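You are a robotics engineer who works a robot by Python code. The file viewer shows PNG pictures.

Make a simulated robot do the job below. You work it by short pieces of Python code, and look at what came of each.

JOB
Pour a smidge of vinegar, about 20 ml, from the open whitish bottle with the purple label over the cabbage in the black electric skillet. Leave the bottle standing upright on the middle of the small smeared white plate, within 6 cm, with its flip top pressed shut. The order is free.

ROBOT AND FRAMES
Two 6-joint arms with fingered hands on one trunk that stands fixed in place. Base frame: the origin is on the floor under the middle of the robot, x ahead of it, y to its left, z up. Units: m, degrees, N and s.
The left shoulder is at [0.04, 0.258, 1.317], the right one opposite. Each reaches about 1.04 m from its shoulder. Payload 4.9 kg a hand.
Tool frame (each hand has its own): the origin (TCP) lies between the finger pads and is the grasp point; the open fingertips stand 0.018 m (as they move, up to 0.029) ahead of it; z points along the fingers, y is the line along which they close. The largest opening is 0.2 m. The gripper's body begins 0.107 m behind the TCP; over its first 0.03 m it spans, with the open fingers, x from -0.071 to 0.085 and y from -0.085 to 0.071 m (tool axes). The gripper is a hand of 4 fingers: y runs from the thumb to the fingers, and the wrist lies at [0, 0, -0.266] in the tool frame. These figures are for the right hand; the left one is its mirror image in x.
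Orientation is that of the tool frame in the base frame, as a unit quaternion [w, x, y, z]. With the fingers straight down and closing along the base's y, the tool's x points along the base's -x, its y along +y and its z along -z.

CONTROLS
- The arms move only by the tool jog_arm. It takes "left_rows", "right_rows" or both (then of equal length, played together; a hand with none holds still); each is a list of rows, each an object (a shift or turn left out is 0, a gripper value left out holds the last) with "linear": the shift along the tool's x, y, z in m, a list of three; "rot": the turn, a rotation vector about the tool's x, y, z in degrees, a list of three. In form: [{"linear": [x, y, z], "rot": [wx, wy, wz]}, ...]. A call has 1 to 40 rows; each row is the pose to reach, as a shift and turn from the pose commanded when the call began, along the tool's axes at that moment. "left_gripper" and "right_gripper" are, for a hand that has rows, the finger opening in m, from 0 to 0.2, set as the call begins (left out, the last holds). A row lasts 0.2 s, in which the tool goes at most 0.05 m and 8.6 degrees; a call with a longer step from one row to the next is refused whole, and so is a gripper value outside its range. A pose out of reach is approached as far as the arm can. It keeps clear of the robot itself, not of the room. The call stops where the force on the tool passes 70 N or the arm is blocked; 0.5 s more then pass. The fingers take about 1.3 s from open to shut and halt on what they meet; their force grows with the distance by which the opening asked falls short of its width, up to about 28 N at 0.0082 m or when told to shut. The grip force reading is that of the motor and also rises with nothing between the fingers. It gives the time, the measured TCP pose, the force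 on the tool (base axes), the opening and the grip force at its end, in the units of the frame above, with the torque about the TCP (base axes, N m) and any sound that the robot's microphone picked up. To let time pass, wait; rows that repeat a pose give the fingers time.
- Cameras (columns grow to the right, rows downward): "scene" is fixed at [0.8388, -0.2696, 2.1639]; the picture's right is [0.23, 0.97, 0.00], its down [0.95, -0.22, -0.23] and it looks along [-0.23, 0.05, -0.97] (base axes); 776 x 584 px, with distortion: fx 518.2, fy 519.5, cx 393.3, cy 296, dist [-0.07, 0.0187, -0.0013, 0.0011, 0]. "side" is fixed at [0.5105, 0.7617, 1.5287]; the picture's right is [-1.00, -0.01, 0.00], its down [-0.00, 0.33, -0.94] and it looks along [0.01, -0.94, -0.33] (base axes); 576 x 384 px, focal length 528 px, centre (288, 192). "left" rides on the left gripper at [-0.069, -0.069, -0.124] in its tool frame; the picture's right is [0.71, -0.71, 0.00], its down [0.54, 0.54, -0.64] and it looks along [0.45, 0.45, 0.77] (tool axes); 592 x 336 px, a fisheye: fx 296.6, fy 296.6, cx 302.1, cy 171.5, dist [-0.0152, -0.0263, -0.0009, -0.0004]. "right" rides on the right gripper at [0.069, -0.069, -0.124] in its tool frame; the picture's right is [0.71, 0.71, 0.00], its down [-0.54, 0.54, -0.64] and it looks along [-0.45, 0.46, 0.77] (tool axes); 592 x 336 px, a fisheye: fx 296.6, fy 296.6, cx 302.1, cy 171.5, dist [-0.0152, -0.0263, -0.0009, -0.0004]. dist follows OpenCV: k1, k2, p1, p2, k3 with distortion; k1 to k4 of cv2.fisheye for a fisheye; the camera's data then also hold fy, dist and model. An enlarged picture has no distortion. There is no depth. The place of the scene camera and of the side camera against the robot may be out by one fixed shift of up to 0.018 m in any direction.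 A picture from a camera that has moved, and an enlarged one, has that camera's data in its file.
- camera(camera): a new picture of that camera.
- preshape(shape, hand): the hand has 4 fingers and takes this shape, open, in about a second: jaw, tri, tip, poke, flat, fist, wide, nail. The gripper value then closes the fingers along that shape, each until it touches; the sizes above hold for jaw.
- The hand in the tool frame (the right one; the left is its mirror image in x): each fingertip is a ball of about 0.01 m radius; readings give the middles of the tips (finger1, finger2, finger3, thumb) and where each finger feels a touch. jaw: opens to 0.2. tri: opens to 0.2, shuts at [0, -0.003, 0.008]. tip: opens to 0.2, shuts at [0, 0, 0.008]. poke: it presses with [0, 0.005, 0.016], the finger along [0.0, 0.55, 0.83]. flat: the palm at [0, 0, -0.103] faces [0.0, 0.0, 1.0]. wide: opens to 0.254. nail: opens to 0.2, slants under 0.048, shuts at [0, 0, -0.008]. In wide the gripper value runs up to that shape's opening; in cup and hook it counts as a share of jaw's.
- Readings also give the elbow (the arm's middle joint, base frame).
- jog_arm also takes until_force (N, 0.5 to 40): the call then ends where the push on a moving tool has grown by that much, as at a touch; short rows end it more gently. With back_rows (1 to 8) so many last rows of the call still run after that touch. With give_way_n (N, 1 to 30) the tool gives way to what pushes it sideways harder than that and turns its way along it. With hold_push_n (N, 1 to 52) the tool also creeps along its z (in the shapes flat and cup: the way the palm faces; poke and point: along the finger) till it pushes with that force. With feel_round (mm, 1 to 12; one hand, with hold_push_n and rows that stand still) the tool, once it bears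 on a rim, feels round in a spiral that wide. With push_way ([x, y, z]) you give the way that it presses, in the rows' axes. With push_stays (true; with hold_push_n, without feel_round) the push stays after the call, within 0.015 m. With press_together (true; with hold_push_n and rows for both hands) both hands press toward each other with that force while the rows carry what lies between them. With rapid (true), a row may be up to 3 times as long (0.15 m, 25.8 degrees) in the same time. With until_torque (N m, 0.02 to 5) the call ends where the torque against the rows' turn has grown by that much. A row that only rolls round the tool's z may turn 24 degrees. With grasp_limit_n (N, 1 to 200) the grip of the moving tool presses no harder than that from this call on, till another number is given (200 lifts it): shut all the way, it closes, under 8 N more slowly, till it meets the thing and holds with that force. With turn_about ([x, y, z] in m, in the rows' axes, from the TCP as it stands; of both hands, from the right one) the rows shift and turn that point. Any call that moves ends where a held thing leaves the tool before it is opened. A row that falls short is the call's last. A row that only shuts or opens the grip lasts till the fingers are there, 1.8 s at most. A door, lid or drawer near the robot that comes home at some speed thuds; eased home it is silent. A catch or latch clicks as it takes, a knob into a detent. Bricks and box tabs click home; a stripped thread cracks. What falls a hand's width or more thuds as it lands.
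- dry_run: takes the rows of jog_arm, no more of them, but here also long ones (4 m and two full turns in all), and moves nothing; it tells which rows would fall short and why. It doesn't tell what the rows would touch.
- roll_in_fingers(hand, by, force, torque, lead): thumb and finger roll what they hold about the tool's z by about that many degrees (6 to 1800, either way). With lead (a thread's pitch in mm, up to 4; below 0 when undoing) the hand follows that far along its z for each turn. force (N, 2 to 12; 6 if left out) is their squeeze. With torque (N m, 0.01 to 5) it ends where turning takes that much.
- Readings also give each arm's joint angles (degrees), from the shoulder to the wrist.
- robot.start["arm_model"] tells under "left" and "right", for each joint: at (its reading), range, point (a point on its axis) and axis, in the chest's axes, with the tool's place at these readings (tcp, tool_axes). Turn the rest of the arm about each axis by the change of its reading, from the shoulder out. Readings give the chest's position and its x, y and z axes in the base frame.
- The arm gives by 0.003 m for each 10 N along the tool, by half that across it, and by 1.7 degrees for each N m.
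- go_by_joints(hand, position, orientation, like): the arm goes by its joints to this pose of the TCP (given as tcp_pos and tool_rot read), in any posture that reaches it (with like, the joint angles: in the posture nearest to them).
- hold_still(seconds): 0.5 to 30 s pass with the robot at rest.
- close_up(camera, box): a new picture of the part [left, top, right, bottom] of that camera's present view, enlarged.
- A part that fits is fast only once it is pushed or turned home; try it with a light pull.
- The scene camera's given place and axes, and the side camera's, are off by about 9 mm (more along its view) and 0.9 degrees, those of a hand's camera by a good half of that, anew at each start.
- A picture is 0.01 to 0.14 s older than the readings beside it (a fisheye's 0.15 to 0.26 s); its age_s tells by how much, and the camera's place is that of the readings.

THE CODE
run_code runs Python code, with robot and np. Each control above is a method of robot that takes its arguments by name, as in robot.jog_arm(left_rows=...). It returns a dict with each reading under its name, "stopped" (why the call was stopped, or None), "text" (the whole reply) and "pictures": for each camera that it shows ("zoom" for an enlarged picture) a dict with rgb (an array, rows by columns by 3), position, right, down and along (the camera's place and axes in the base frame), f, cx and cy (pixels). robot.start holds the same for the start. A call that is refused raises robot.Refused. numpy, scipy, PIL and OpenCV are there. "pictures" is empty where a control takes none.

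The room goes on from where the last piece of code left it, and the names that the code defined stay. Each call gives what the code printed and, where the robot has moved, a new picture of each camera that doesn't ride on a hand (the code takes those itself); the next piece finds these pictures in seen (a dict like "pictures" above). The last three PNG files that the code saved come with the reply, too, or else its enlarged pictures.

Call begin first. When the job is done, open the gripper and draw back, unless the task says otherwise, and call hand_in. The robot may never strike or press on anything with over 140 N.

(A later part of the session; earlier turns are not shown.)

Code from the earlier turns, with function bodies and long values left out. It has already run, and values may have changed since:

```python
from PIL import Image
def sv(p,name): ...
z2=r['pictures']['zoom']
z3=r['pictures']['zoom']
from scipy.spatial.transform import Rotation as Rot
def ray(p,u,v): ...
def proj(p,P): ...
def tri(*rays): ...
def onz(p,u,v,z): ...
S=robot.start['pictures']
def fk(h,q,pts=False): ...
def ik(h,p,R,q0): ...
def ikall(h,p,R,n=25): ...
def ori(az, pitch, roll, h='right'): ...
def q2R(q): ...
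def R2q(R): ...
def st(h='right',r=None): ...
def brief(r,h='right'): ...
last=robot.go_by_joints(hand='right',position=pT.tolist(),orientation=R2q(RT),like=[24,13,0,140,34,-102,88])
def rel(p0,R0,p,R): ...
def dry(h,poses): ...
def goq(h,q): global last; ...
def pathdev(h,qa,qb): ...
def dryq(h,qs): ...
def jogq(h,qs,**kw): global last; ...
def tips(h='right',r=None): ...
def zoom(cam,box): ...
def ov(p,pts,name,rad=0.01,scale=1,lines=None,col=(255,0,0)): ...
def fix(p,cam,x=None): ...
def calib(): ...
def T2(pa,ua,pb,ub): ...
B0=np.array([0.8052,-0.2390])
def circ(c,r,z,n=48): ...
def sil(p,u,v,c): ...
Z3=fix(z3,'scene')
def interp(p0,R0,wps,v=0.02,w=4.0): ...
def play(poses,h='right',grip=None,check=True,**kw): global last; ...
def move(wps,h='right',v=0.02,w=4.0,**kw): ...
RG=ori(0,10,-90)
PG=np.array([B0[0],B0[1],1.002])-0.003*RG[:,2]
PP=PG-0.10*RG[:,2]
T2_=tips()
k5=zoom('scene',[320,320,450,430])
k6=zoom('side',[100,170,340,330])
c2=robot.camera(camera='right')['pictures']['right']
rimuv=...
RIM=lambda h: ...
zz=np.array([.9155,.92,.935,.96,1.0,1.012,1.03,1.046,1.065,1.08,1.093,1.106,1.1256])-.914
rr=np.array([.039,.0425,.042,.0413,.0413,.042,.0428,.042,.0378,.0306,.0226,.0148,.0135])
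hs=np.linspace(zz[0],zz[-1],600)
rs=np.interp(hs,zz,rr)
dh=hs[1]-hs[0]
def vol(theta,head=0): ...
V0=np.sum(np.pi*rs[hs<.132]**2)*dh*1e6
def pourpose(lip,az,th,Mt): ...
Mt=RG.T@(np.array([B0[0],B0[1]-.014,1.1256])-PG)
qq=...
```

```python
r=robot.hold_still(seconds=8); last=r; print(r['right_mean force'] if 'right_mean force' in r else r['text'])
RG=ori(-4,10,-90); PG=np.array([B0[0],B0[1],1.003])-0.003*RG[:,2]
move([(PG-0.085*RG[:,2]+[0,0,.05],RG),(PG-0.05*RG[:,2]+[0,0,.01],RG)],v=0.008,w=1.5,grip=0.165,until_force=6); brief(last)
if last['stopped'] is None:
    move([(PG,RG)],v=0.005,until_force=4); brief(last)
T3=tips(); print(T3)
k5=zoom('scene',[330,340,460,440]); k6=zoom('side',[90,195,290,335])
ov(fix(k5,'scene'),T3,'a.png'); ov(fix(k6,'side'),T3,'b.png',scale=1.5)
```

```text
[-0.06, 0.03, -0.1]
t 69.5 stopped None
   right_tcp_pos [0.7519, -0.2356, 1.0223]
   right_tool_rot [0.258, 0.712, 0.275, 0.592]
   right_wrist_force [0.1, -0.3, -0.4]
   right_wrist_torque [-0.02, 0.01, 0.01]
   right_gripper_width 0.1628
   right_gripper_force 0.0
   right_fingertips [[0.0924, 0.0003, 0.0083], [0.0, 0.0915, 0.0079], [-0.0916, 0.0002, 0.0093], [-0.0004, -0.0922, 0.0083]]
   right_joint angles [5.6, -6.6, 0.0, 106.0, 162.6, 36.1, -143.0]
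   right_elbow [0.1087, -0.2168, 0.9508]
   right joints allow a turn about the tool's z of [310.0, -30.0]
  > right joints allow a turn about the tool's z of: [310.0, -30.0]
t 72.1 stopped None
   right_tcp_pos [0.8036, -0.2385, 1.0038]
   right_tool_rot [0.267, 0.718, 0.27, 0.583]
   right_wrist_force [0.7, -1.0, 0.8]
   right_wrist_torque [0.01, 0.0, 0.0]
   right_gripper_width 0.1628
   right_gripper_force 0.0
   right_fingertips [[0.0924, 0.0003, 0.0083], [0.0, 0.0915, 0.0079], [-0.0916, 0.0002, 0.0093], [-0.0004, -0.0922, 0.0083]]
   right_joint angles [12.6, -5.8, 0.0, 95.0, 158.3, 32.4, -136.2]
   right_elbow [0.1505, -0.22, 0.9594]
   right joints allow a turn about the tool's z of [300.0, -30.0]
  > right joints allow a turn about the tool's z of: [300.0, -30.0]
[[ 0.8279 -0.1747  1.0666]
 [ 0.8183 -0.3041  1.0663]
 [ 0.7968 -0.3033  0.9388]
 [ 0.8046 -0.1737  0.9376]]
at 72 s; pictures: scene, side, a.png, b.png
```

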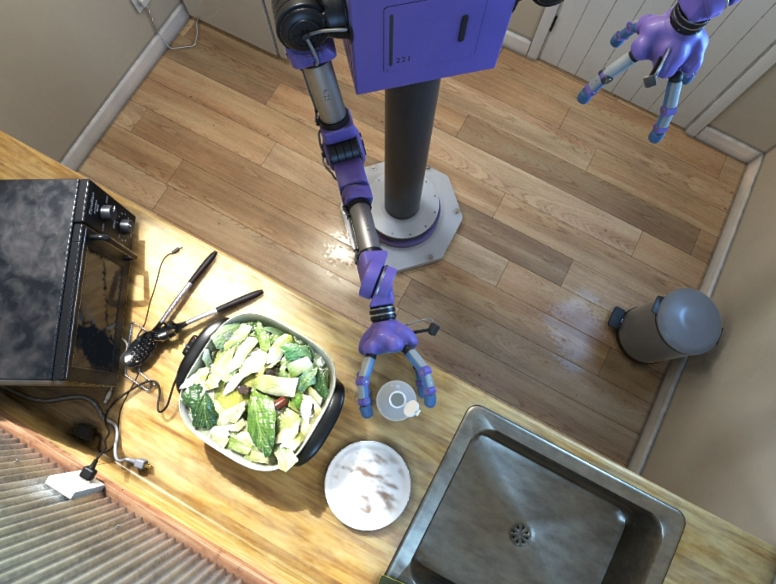

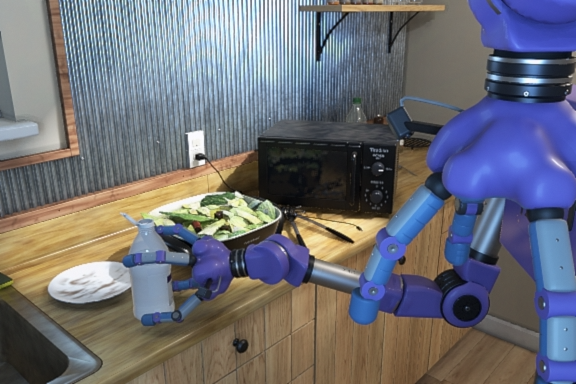

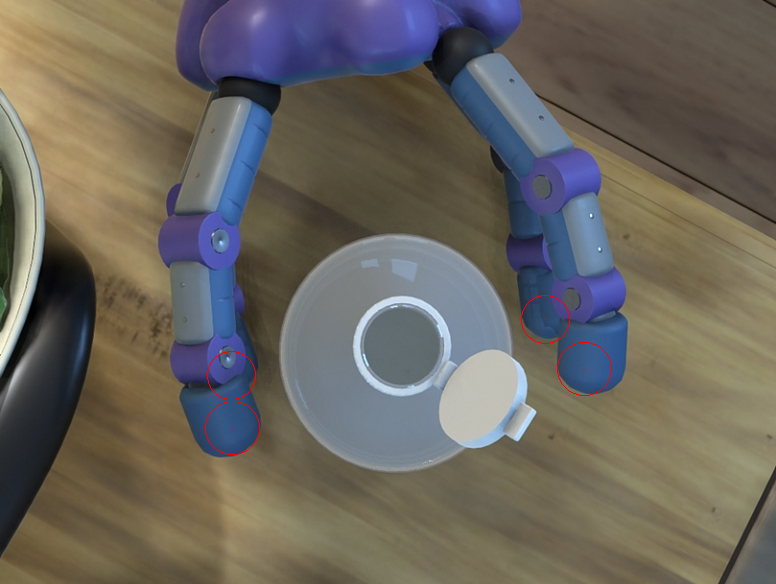

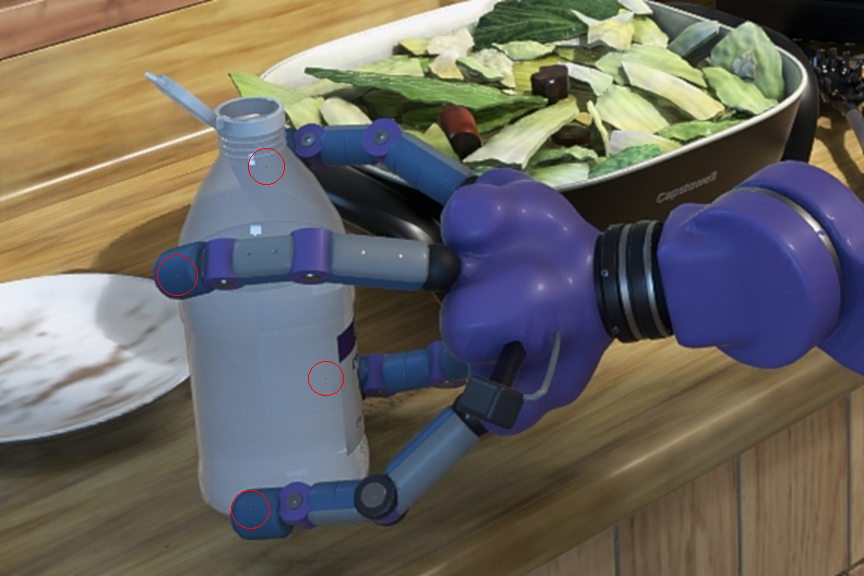

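```python
last=robot.jog_arm(right_rows=[{'linear':[0,0,-0.003]}]*3); 
last=robot.jog_arm(right_rows=[{}]*8,right_gripper=0.0,grasp_limit_n=6); brief(last)
last=robot.jog_arm(right_rows=[{}]*6,right_gripper=0.0,grasp_limit_n=22); brief(last)
T3=tips(); print(T3)
k5=zoom('scene',[330,340,460,440]); k6=zoom('side',[90,195,290,335])
ov(fix(k5,'scene'),T3,'a.png',lines=[circ(B0,.0165,1.1256)]); ov(fix(k6,'side'),T3,'b.png',scale=1.5,lines=[circ(B0,.0165,1.1256),circ(B0,.041,.914)])
```

```text
t 79.3 stopped None
   right_tcp_pos [0.8007, -0.2399, 1.0053]
   right_tool_rot [0.269, 0.718, 0.27, 0.583]
   right_wrist_force [1.2, -2.3, 2.5]
   right_mean force [0.39, -1.86, 1.68]
   right_wrist_torque [-0.1, 0.05, -0.06]
   right_gripper_width 0.1238
   right_gripper_force 6.1
   right_fingertips [[0.0659, -0.0001, 0.008], [-0.0007, 0.0669, 0.0079], [-0.0682, 0.0012, 0.0076], [-0.0002, -0.0762, 0.0083]]
   right_touch [[0.0604, 0.003, 0.0062], [0.0032, 0.0596, 0.008], [-0.0619, -0.0041, 0.0091], None]
   right_joint angles [12.2, -5.8, 0.0, 95.7, 158.3, 32.8, -136.6]
   right_elbow [0.1505, -0.2187, 0.9603]
   right joints allow a turn about the tool's z of [310.0, -30.0]
  > right joints allow a turn about the tool's z of: [310.0, -30.0]
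t 80.8 stopped None
   right_tcp_pos [0.8006, -0.2396, 1.0074]
   right_tool_rot [0.268, 0.718, 0.272, 0.583]
   right_wrist_force [1.6, -1.7, 6.4]
   right_mean force [1.24, -2.24, 5.47]
   right_wrist_torque [-0.09, 0.24, 0.07]
   right_gripper_width 0.1108
   right_gripper_force 22.5
   right_fingertips [[0.0625, -0.0027, 0.0074], [-0.0026, 0.0609, 0.0082], [-0.0607, 0.0023, 0.0066], [-0.0001, -0.0676, 0.0076]]
   right_touch [[0.0573, 0.0006, 0.0061], [0.0018, 0.0559, 0.0068], [-0.0562, -0.0015, 0.009], [-0.0046, -0.063, 0.0087]]
   right_joint angles [12.4, -5.8, 0.0, 95.9, 158.5, 33.3, -137.1]
   right_elbow [0.1515, -0.2203, 0.9591]
   right joints allow a turn about the tool's z of [310.0, -30.0]
  > right joints allow a turn about the tool's z of: [310.0, -30.0]
[[ 0.8185 -0.1943  1.0474]
 [ 0.813  -0.2851  1.0468]
 [ 0.7967 -0.2843  0.9659]
 [ 0.8028 -0.1923  0.9586]]
at 81 s; pictures: scene, side, a.png, b.png
```

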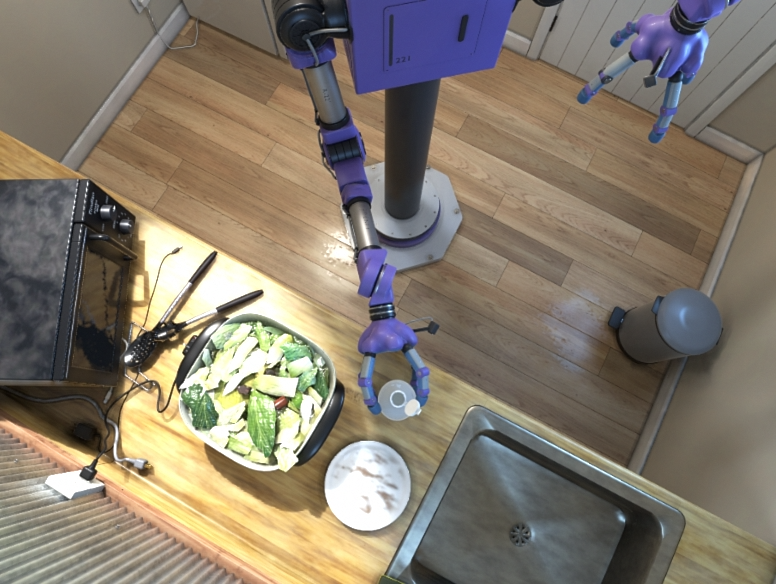

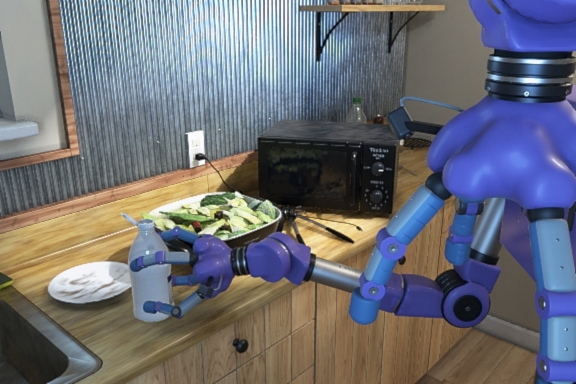

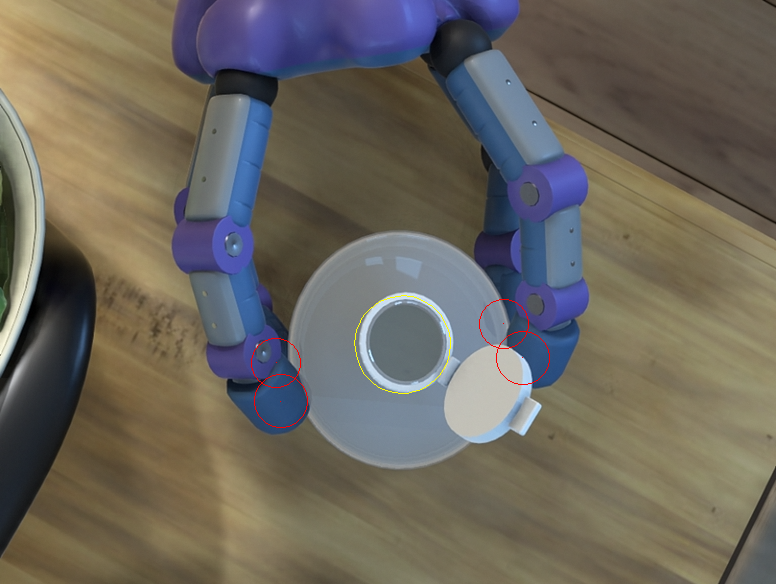

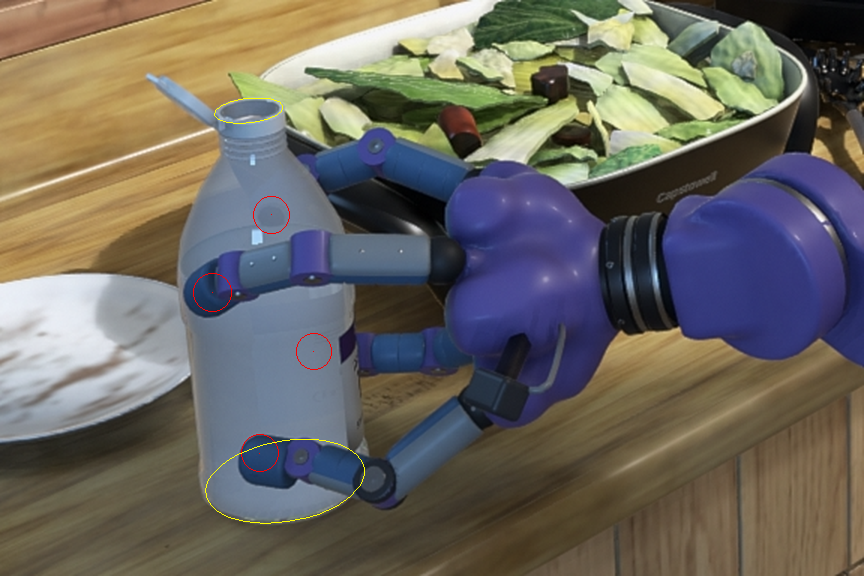

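```python
pg,Rg=st()
Mc_t=Rg.T@(np.array([0.8050,-0.2383,1.1256])-pg); Ax_t=Rg.T@np.array([0,0,1.])
move([(pg+[0,0,.03],Rg)],v=0.004); brief(last)
last=robot.hold_still(seconds=5); brief(last)
def bot_circ(h,r,n=48):
    p,R=st(); c=p+R@Mc_t; a=R@Ax_t; u=np.cross(a,[1,0,0]);u/=np.linalg.norm(u);v=np.cross(a,u); t=np.linspace(0,2*np.pi,n+1)
    return c+a*(h-.2116)+r*(np.outer(np.cos(t),u)+np.outer(np.sin(t),v))
def bot_lines(): return [bot_circ(.2116,.0165),bot_circ(0,.041)]
k5=zoom('scene',[330,340,460,440]); k6=zoom('side',[90,185,290,325])
ov(fix(k5,'scene'),[],'a.png',lines=bot_lines()); ov(fix(k6,'side'),[],'b.png',scale=1.5,lines=bot_lines())
c3=robot.camera(camera='right')['pictures']['right']; ov(c3,[],'c.png',scale=1.5)
```

```text
t 82.8 stopped None
   right_tcp_pos [0.7993, -0.2385, 1.0332]
   right_tool_rot [0.267, 0.719, 0.269, 0.582]
   right_wrist_force [0.3, -0.2, -7.5]
   right_wrist_torque [-0.03, 0.04, -0.02]
   right_gripper_width 0.1112
   right_gripper_force 21.9
   right_fingertips [[0.0598, -0.0046, 0.0076], [-0.0041, 0.0586, 0.0065], [-0.0616, 0.0004, 0.0072], [0.0002, -0.0687, 0.0084]]
   right_touch [[0.0542, -0.0018, 0.0052], [0.0003, 0.0531, 0.006], [-0.057, -0.0038, 0.0094], [-0.0054, -0.0635, 0.0089]]
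   right_joint angles [13.2, -6.2, 0.0, 98.7, 158.2, 37.5, -139.5]
   right_elbow [0.1563, -0.2198, 0.9613]
   right joints allow a turn about the tool's z of [310.0, -30.0]
  > right joints allow a turn about the tool's z of: [310.0, -30.0]
t 87.8 stopped None
   right_tcp_pos [0.7993, -0.2385, 1.0331]
   right_tool_rot [0.267, 0.719, 0.269, 0.582]
   right_wrist_force [1.0, 0.6, -7.7]
   right_mean force [-0.04, -0.05, -7.53]
   right_wrist_torque [-0.04, 0.01, -0.02]
   right_gripper_width 0.111
   right_gripper_force 22.0
   right_fingertips [[0.0611, -0.0059, 0.0065], [-0.0018, 0.0577, 0.0074], [-0.0616, 0.0004, 0.0072], [0.0002, -0.0687, 0.0084]]
   right_touch [[0.0557, -0.0025, 0.0061], [0.001, 0.0533, 0.0077], [-0.0569, -0.0038, 0.0093], [-0.0047, -0.0644, 0.0092]]
   right_joint angles [13.2, -6.2, 0.0, 98.6, 158.2, 37.4, -139.4]
   right_elbow [0.1563, -0.2198, 0.9613]
at 88 s; pictures: scene, side, a.png, b.png, c.png
```

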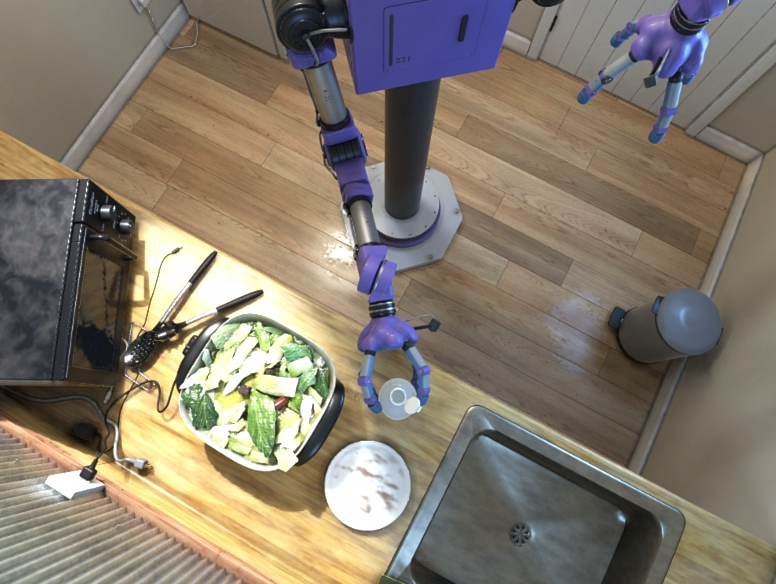

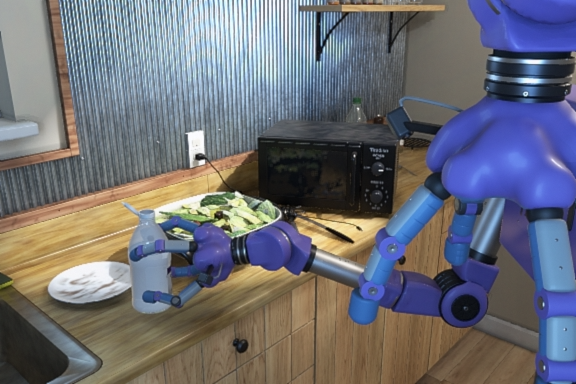

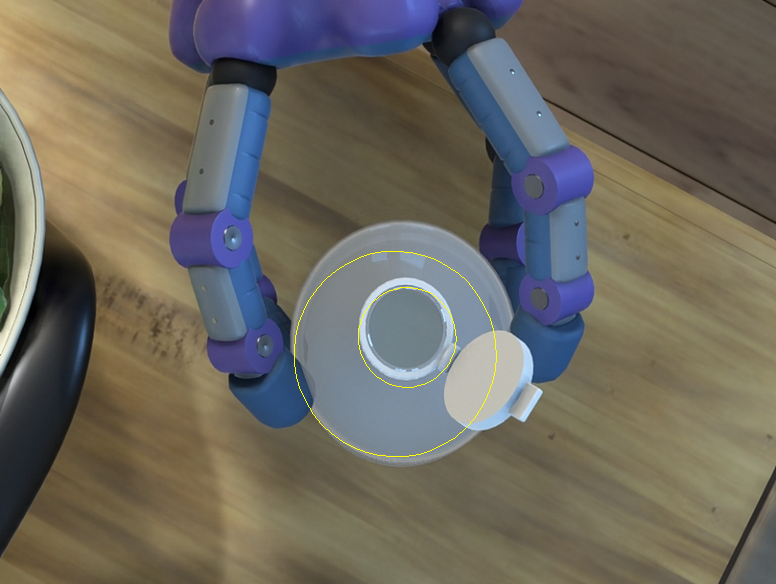

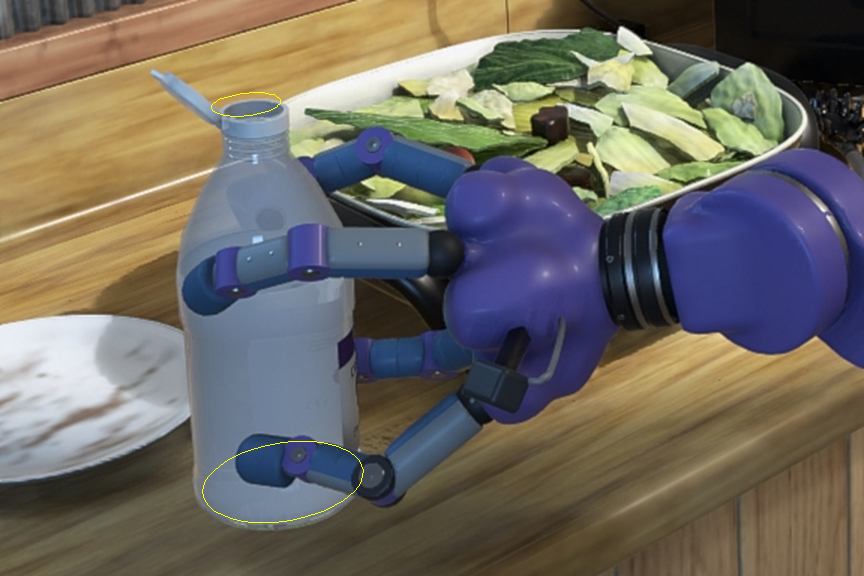

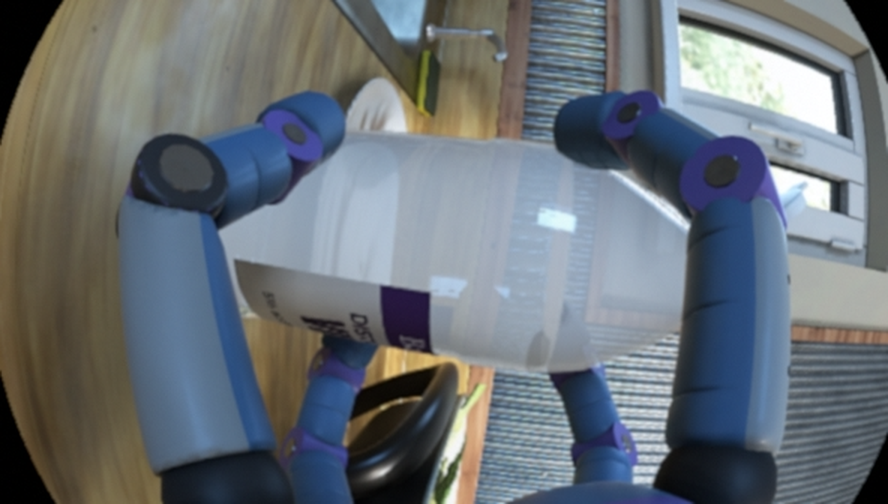

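```python
def weigh(s=10):
    global last
    last=robot.hold_still(seconds=s); return last['right_mean force']
for i in range(4): print(weigh(10),last['t'],last['right_gripper_width'],last['right_fingertips'])
k7=zoom('side',[90,185,290,325]); ov(fix(k7,'side'),[],'b.png',scale=1.5,lines=bot_lines())
k8=zoom('scene',[330,340,460,440]); ov(fix(k8,'scene'),[],'a.png',lines=bot_lines())
```

```text
[-0.03, 0.06, -7.53] 97.8 0.111 [[0.0608, -0.0033, 0.0067], [-0.0027, 0.0592, 0.0069], [-0.0616, -0.0012, 0.007], [0.0002, -0.0687, 0.0084]]
[0.07, 0.01, -7.43] 107.8 0.111 [[0.0608, -0.0033, 0.0067], [-0.0027, 0.0592, 0.0069], [-0.0616, -0.0012, 0.007], [0.0002, -0.0687, 0.0084]]
[-0.05, 0.01, -7.52] 117.8 0.111 [[0.0608, -0.0033, 0.0067], [-0.0037, 0.0572, 0.007], [-0.0616, -0.0012, 0.007], [0.0002, -0.0687, 0.0084]]
[-0.03, -0.04, -7.57] 127.8 0.111 [[0.0608, -0.0033, 0.0067], [-0.0037, 0.0572, 0.007], [-0.0616, -0.0012, 0.007], [0.0002, -0.0687, 0.0084]]
at 128 s; pictures: scene, side, b.png, a.png
```

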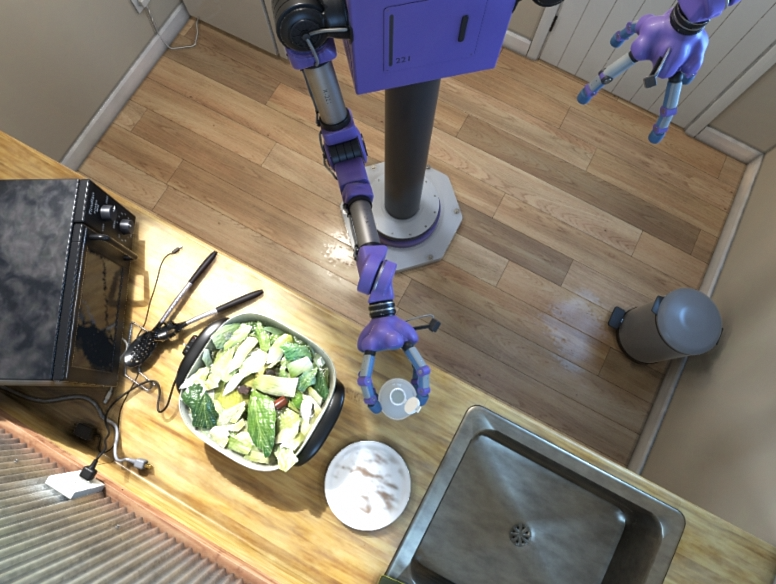

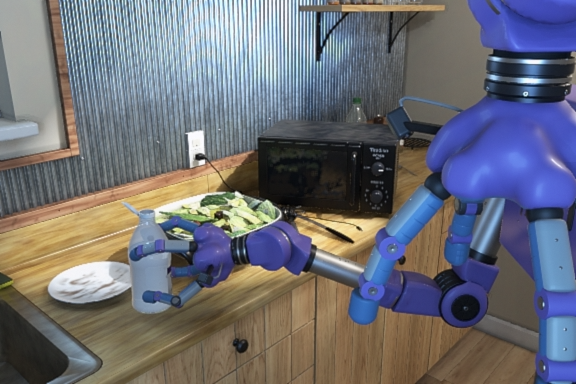

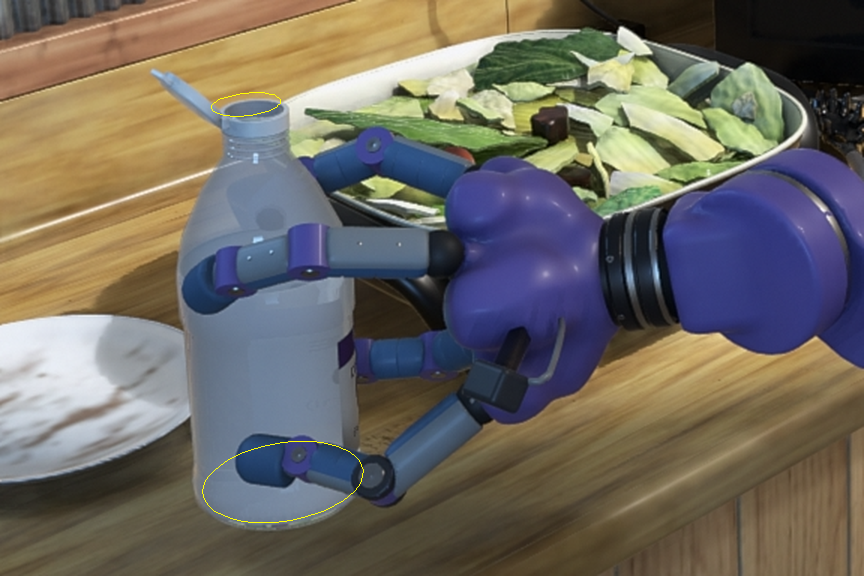

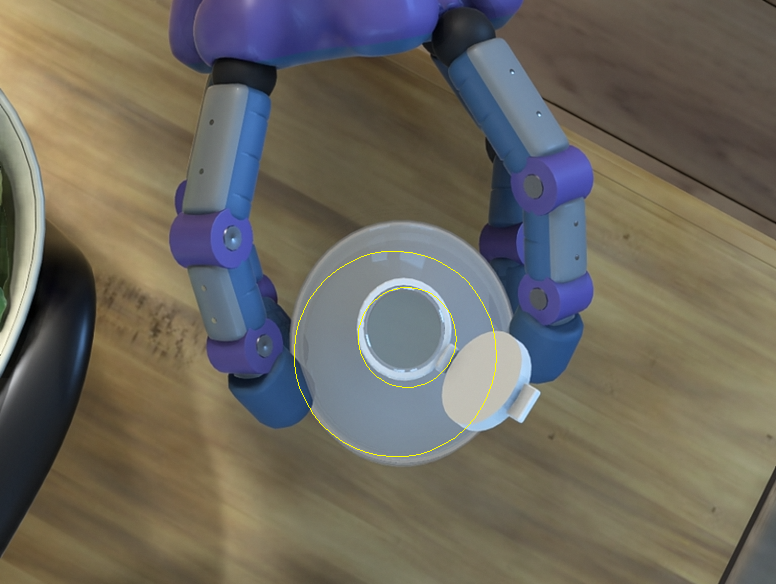

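```python
AZ=-28
def tiltR(th,az=AZ):
    ax=np.array([np.cos(np.radians(az)),np.sin(np.radians(az)),0]); return Rot.from_rotvec(ax*np.radians(th)).as_matrix()@ori(az,10,-90)
move([([.80,-.25,1.10],ori(-5,10,-90)),([.80,-.27,1.175],ori(-8,10,-90))],v=0.01,w=1.5); print(last['stopped'],last['right_joint angles'])
move([([.772,-.415,1.175],tiltR(0))],v=0.01,w=1.5); print(last['stopped'],last['right_joint angles'])
move([([.772,-.415,1.17],tiltR(50))],v=0.01,w=2); brief(last)
W=[weigh(2)[2] for i in range(20)]; print(W,np.mean(W),np.std(W))
k7=zoom('side',[90,130,300,270]); ov(fix(k7,'side'),[],'b.png',scale=1.5,lines=bot_lines())
k8=zoom('scene',[180,290,420,480]); ov(fix(k8,'scene'),[],'a.png',lines=bot_lines())
c3=robot.camera(camera='right')['pictures']['right']; ov(c3,[],'c.png',scale=1.5)
```

```text
None [23.3, -5.1, 0.0, 107.1, 150.2, 58.7, -144.6]
None [23.1, 7.3, 0.0, 107.2, 134.0, 67.7, -126.3]
t 140.7 stopped None
   right_tcp_pos [0.7707, -0.4137, 1.1709]
   right_tool_rot [0.086, 0.726, -0.167, 0.661]
   right_wrist_force [0.6, 0.3, -7.3]
   right_wrist_torque [-0.11, 0.12, 0.0]
   right_gripper_width 0.1105
   right_gripper_force 22.1
   right_fingertips [[0.0608, -0.0033, 0.0067], [-0.0019, 0.0587, 0.0073], [-0.062, 0.0004, 0.0071], [0.0002, -0.0687, 0.0084]]
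   right_touch [[0.0565, -0.0012, 0.0053], [0.0011, 0.0544, 0.0071], [-0.0571, -0.0041, 0.0093], [-0.0055, -0.064, 0.0089]]
   right_joint angles [18.8, 13.7, 0.0, 109.1, 146.2, 58.2, -73.0]
   right_elbow [0.1895, -0.3474, 0.9869]
   right joints allow a turn about the tool's z of [240.0, -100.0]
  > right joints allow a turn about the tool's z of: [240.0, -100.0]
[-7.21, -7.71, -7.55, -7.4, -7.47, -7.49, -7.79, -7.78, -7.61, -7.52, -7.46, -7.4, -7.32, -7.71, -7.36, -7.62, -7.6, -7.67, -7.49, -7.57] -7.536499999999999 0.15100579459080365
at 181 s; pictures: scene, side, b.png, a.png, c.png
```

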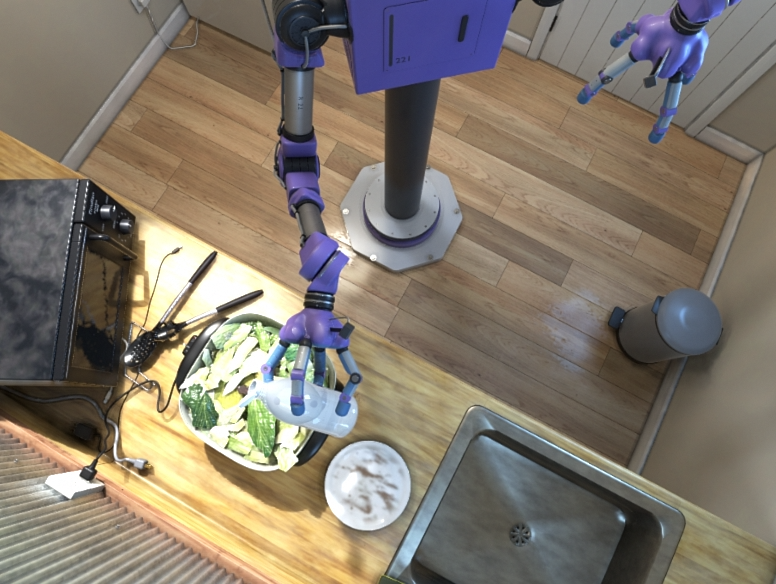

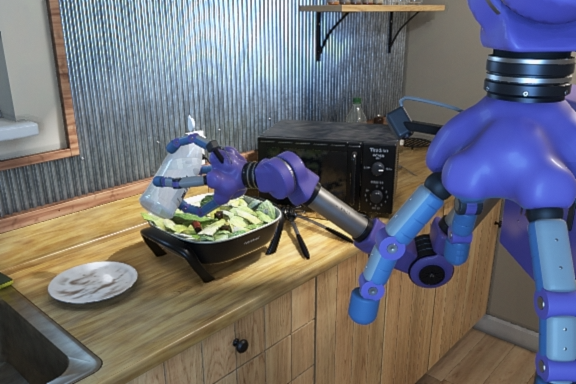

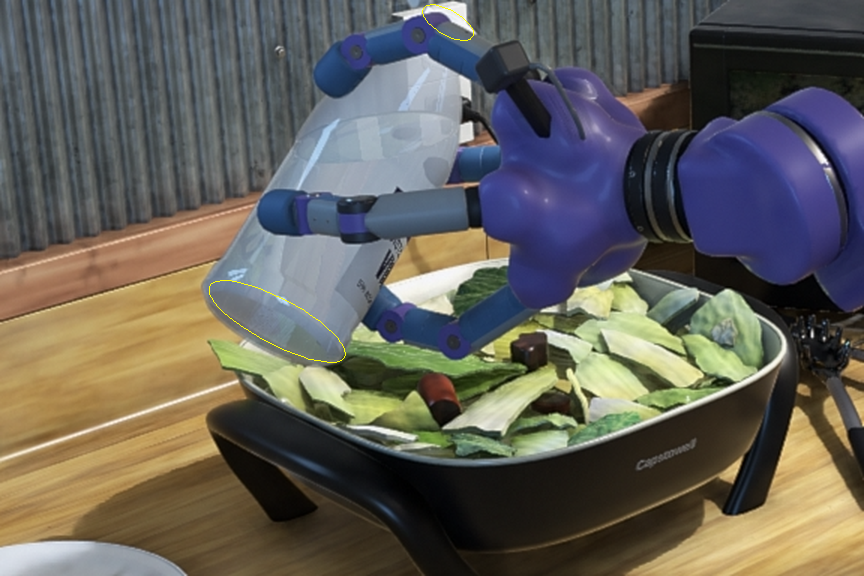

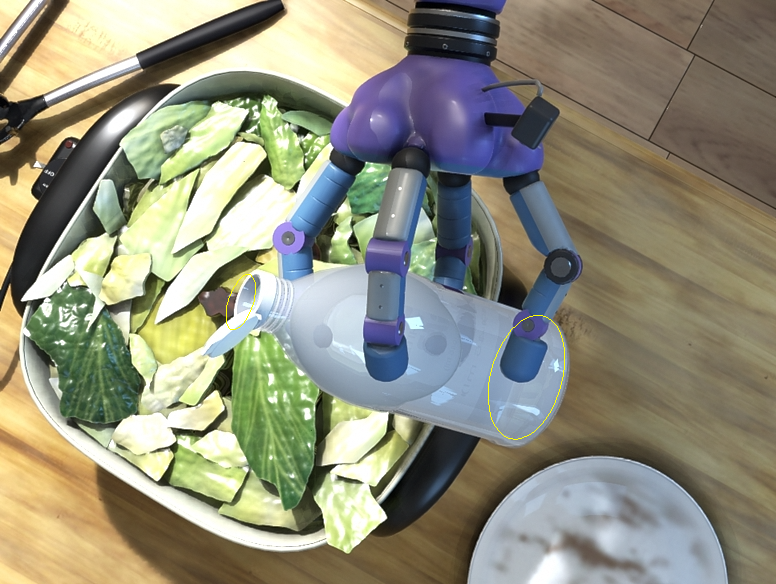

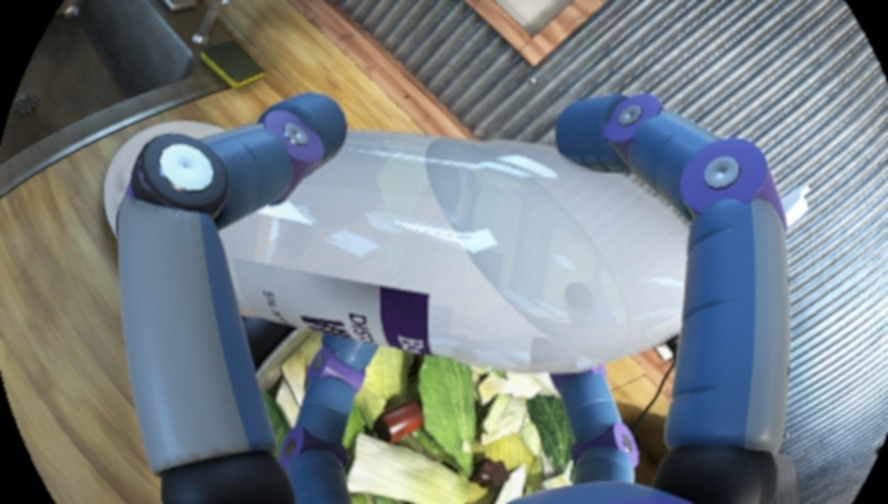

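```python
AZ=-32; PT=np.array([.745,-.467,1.142])
move([(PT+[0,0,.025],tiltR(58,AZ)),(PT,tiltR(64,AZ))],v=0.005,w=0.8); brief(last)
WB=[weigh(30)[2] for i in range(6)]; print(WB,np.mean(WB),np.std(WB))
def look(tag=''):
    p,R=st(); m=p+R@Mc_t
    u,v=proj(fix(S['scene'],'scene'),m)[0]; a=zoom('scene',[u-45,v-45,u+115,v+75]); sv(a,'a.png')
    u,v=proj(fix(S['side'],'side'),m)[0]; b=zoom('side',[u-80,v-30,u+70,v+70]); ov(b,[],'b.png',scale=1.5)
    c=robot.camera(camera='right')['pictures']['right']; ov(c,[],'c.png',scale=1.5)
    ax=R@Ax_t; print('mouth',m,'tilt',np.degrees(np.arccos(ax[2])))
    return a,b,c
L64=look()
```

```text
t 185.2 stopped None
   right_tcp_pos [0.7455, -0.4682, 1.14]
   right_tool_rot [0.022, 0.686, -0.266, 0.677]
   right_wrist_force [0.6, -0.4, -7.6]
   right_wrist_torque [-0.15, 0.13, 0.0]
   right_gripper_width 0.11
   right_gripper_force 22.3
   right_fingertips [[0.0608, -0.0025, 0.0065], [-0.0022, 0.0588, 0.0073], [-0.062, 0.0004, 0.0071], [-0.0009, -0.0674, 0.0073]]
   right_touch [[0.0553, -0.0002, 0.0056], [0.001, 0.0534, 0.0072], [-0.0573, -0.004, 0.0079], [-0.0047, -0.0635, 0.0088]]
   right_joint angles [12.3, 23.1, 0.0, 109.7, 145.4, 54.0, -45.9]
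   right_elbow [0.1468, -0.4056, 0.9901]
   right joints allow a turn about the tool's z of [210.0, -120.0]
  > right joints allow a turn about the tool's z of: [210.0, -120.0]
[-7.5, -7.51, -7.53, -7.52, -7.55, -7.53] -7.523333333333333 0.015986105077709093
mouth [ 0.6931 -0.5601  1.1927] tilt 64.29261774075985
at 365 s; pictures: scene, side, a.png, b.png, c.png
```

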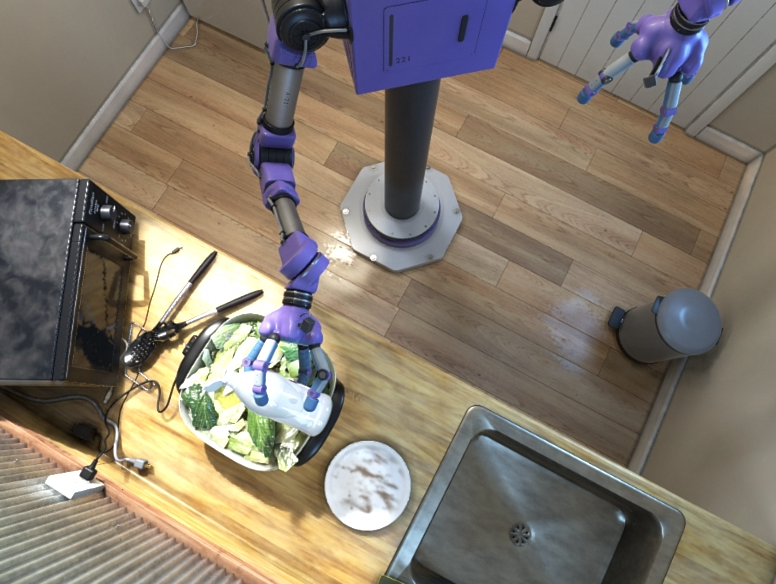

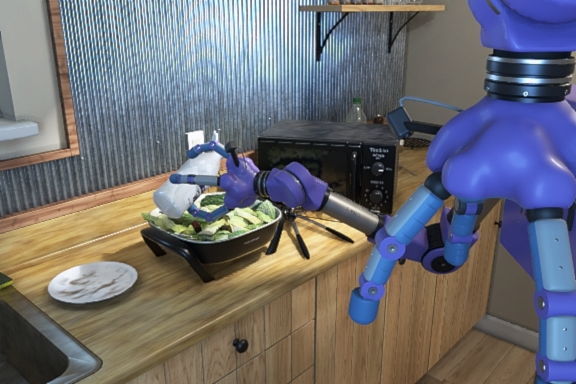

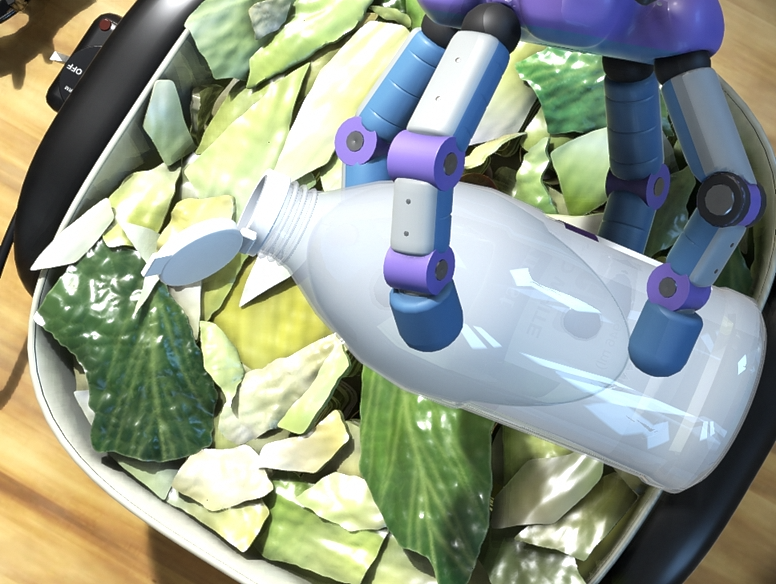

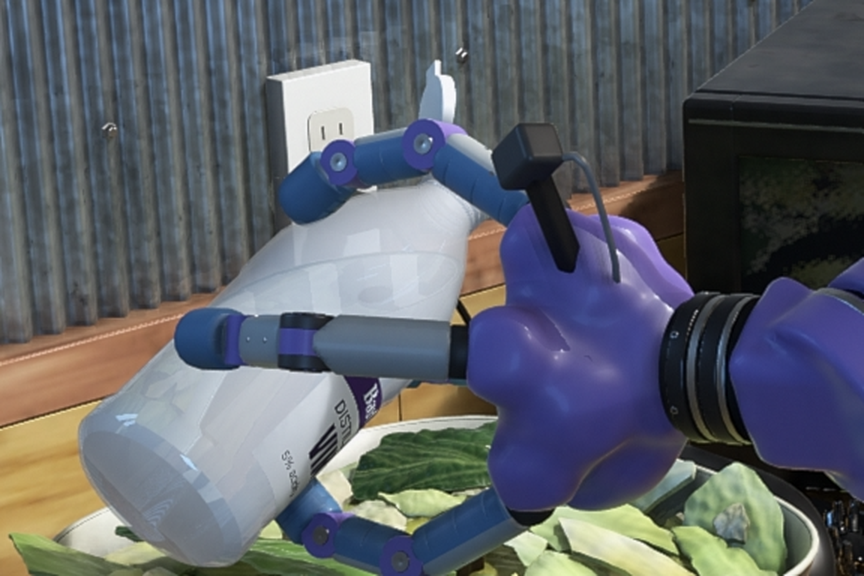

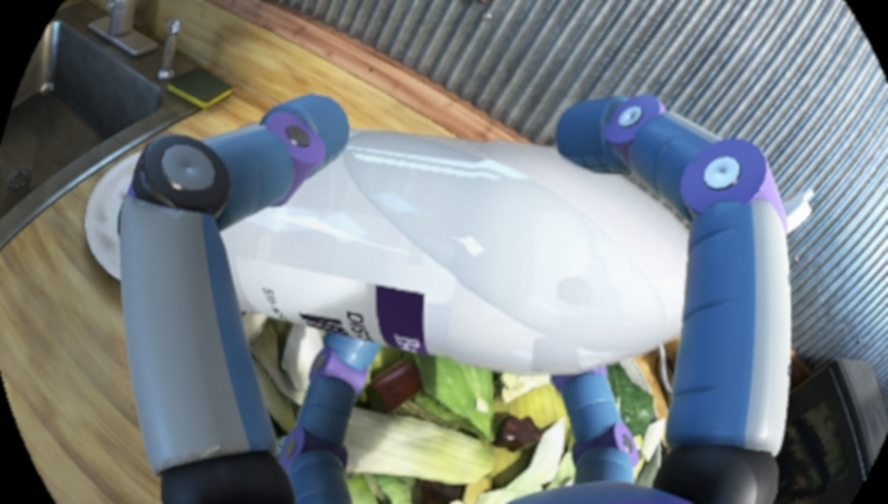

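```python
AXW=np.array([np.cos(np.radians(AZ)),np.sin(np.radians(AZ)),0])
TH=64.0
def tilt(to,n=None,hold=1):
    global last,TH
    p,R=st(); a=R.T@AXW; d=to-TH; n=n or max(1,int(np.ceil(abs(d)/0.4)))
    rows=[{'rot':(a*d*i/n).tolist()} for i in range(1,n+1)]; rows+= [rows[-1]]*hold
    last=robot.jog_arm(right_rows=rows); TH=to
    p,R=st(); return round(float(np.degrees(np.arccos((R@Ax_t)[2]))),2)
def neck():
    p,R=st(); m=p+R@Mc_t
    u,v=proj(fix(S['scene'],'scene'),m)[0]; return zoom('scene',[u-35,v-35,u+85,v+55])
def stream(): return zoom('side',[170,140,290,230])
def montage(ims,name,cols=2,sc=1.0):
    ims=[Image.fromarray(np.asarray(i['rgb'] if isinstance(i,dict) else i).astype('uint8')) for i in ims]; w,h=[int(x*sc) for x in ims[0].size]
    M=Image.new('RGB',(w*cols,h*((len(ims)+cols-1)//cols)))
    for k,i in enumerate(ims): M.paste(i.resize((w,h),Image.LANCZOS),((k%cols)*w,(k//cols)*h))
    M.save(name)
N=[];Sx=[]
for t in [68,70]:
    print(t,tilt(t,hold=5),last['right_joint angles'],last['t']); N.append(neck()); Sx.append(stream())
montage(N,'a.png'); montage(Sx,'b.png')
```

```text
68 68.55 [11.8, 23.3, 0.0, 109.6, 145.1, 52.6, -40.5] 368.4
70 70.33 [11.7, 23.4, 0.0, 109.4, 145.1, 52.0, -38.3] 371.2
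at 371 s; pictures: scene, side, a.png, b.png
```

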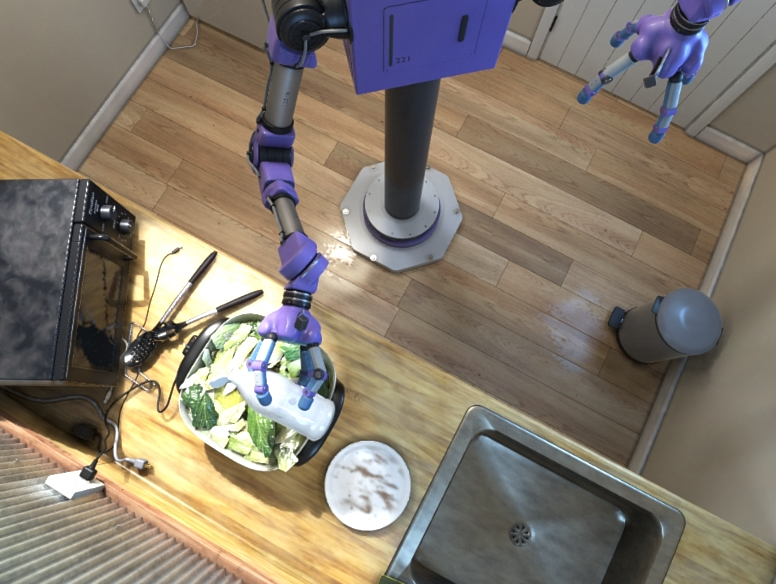

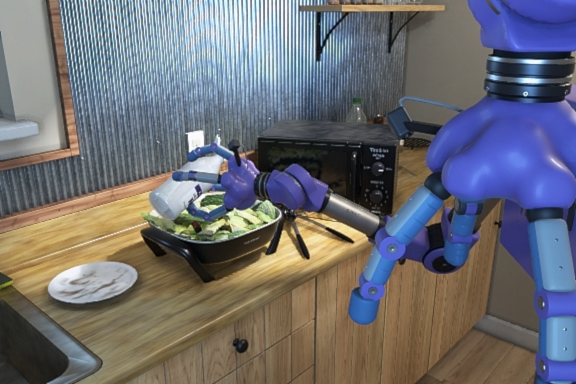

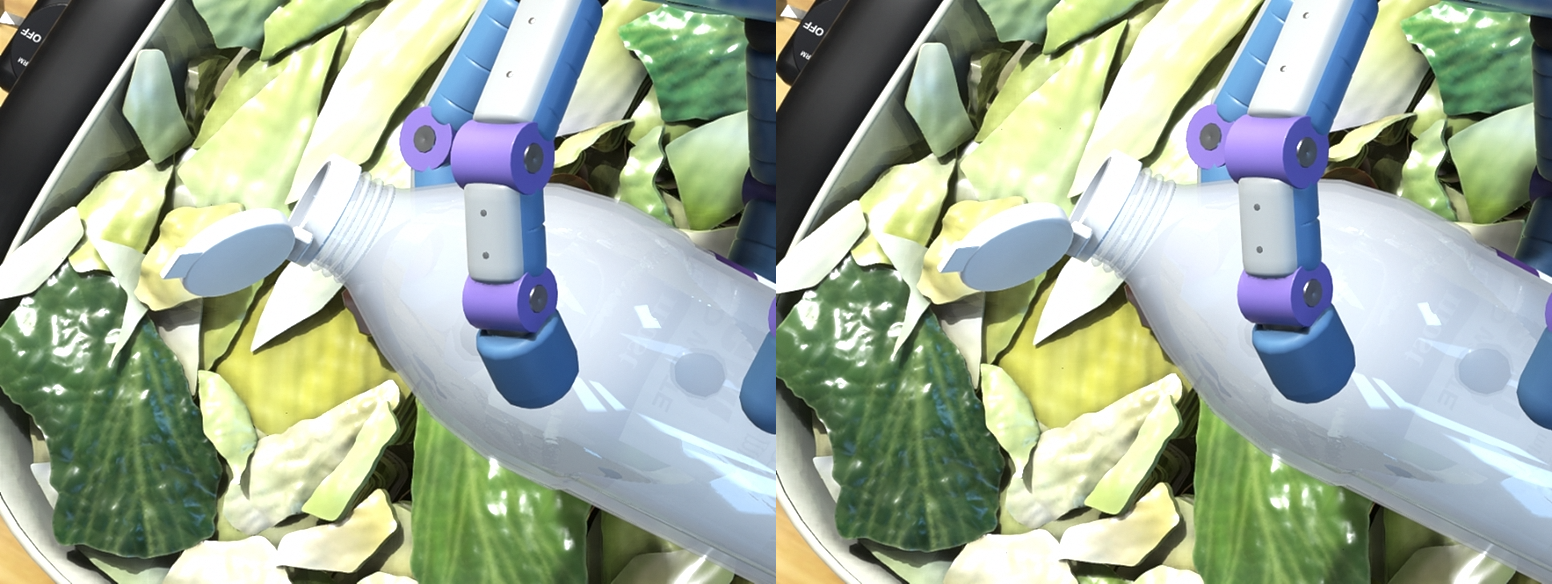

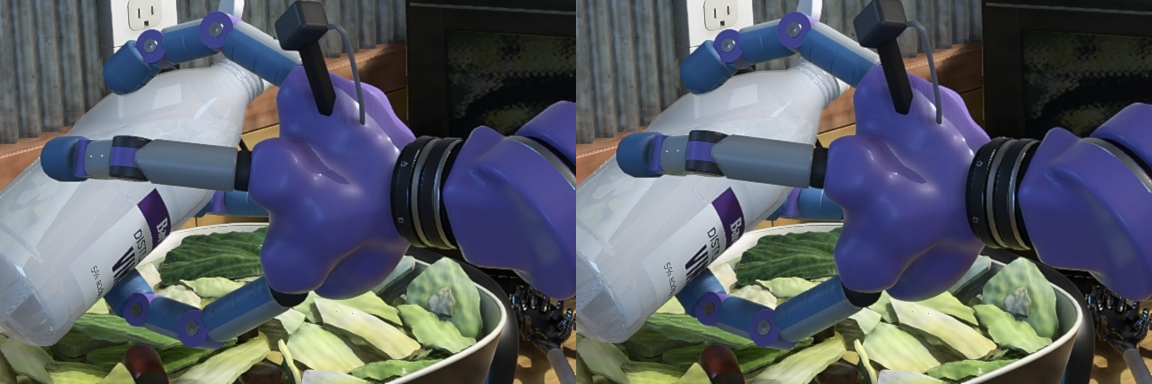

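```python
def stream(): return zoom('side',[176,148,272,212])
def hand(): return zoom('right',[300,90,592,300])
def enh(p,lo=140,hi=255): return np.clip((p['rgb'].astype(float)-lo)/(hi-lo)*255,0,255)
Sx=[stream()];N=[neck()]
for t in [71,72]:
    print(t,tilt(t,hold=5),last['t'],[l for l in last['text'].split('\n') if 'sound' in l or 'hear' in l]); N.append(neck()); Sx.append(stream())
print(weigh(20)); Sx.append(stream())
montage([enh(n)[100:400,200:600] for n in N],'a.png',cols=3,sc=1.2); montage(Sx,'b.png'); ov(hand(),[],'c.png',scale=1.5)
```

```text
71 71.33 372.9 []
72 72.02 374.6 []
[0.05, 0.06, -7.55]
at 395 s; pictures: scene, side, a.png, b.png, c.png
```

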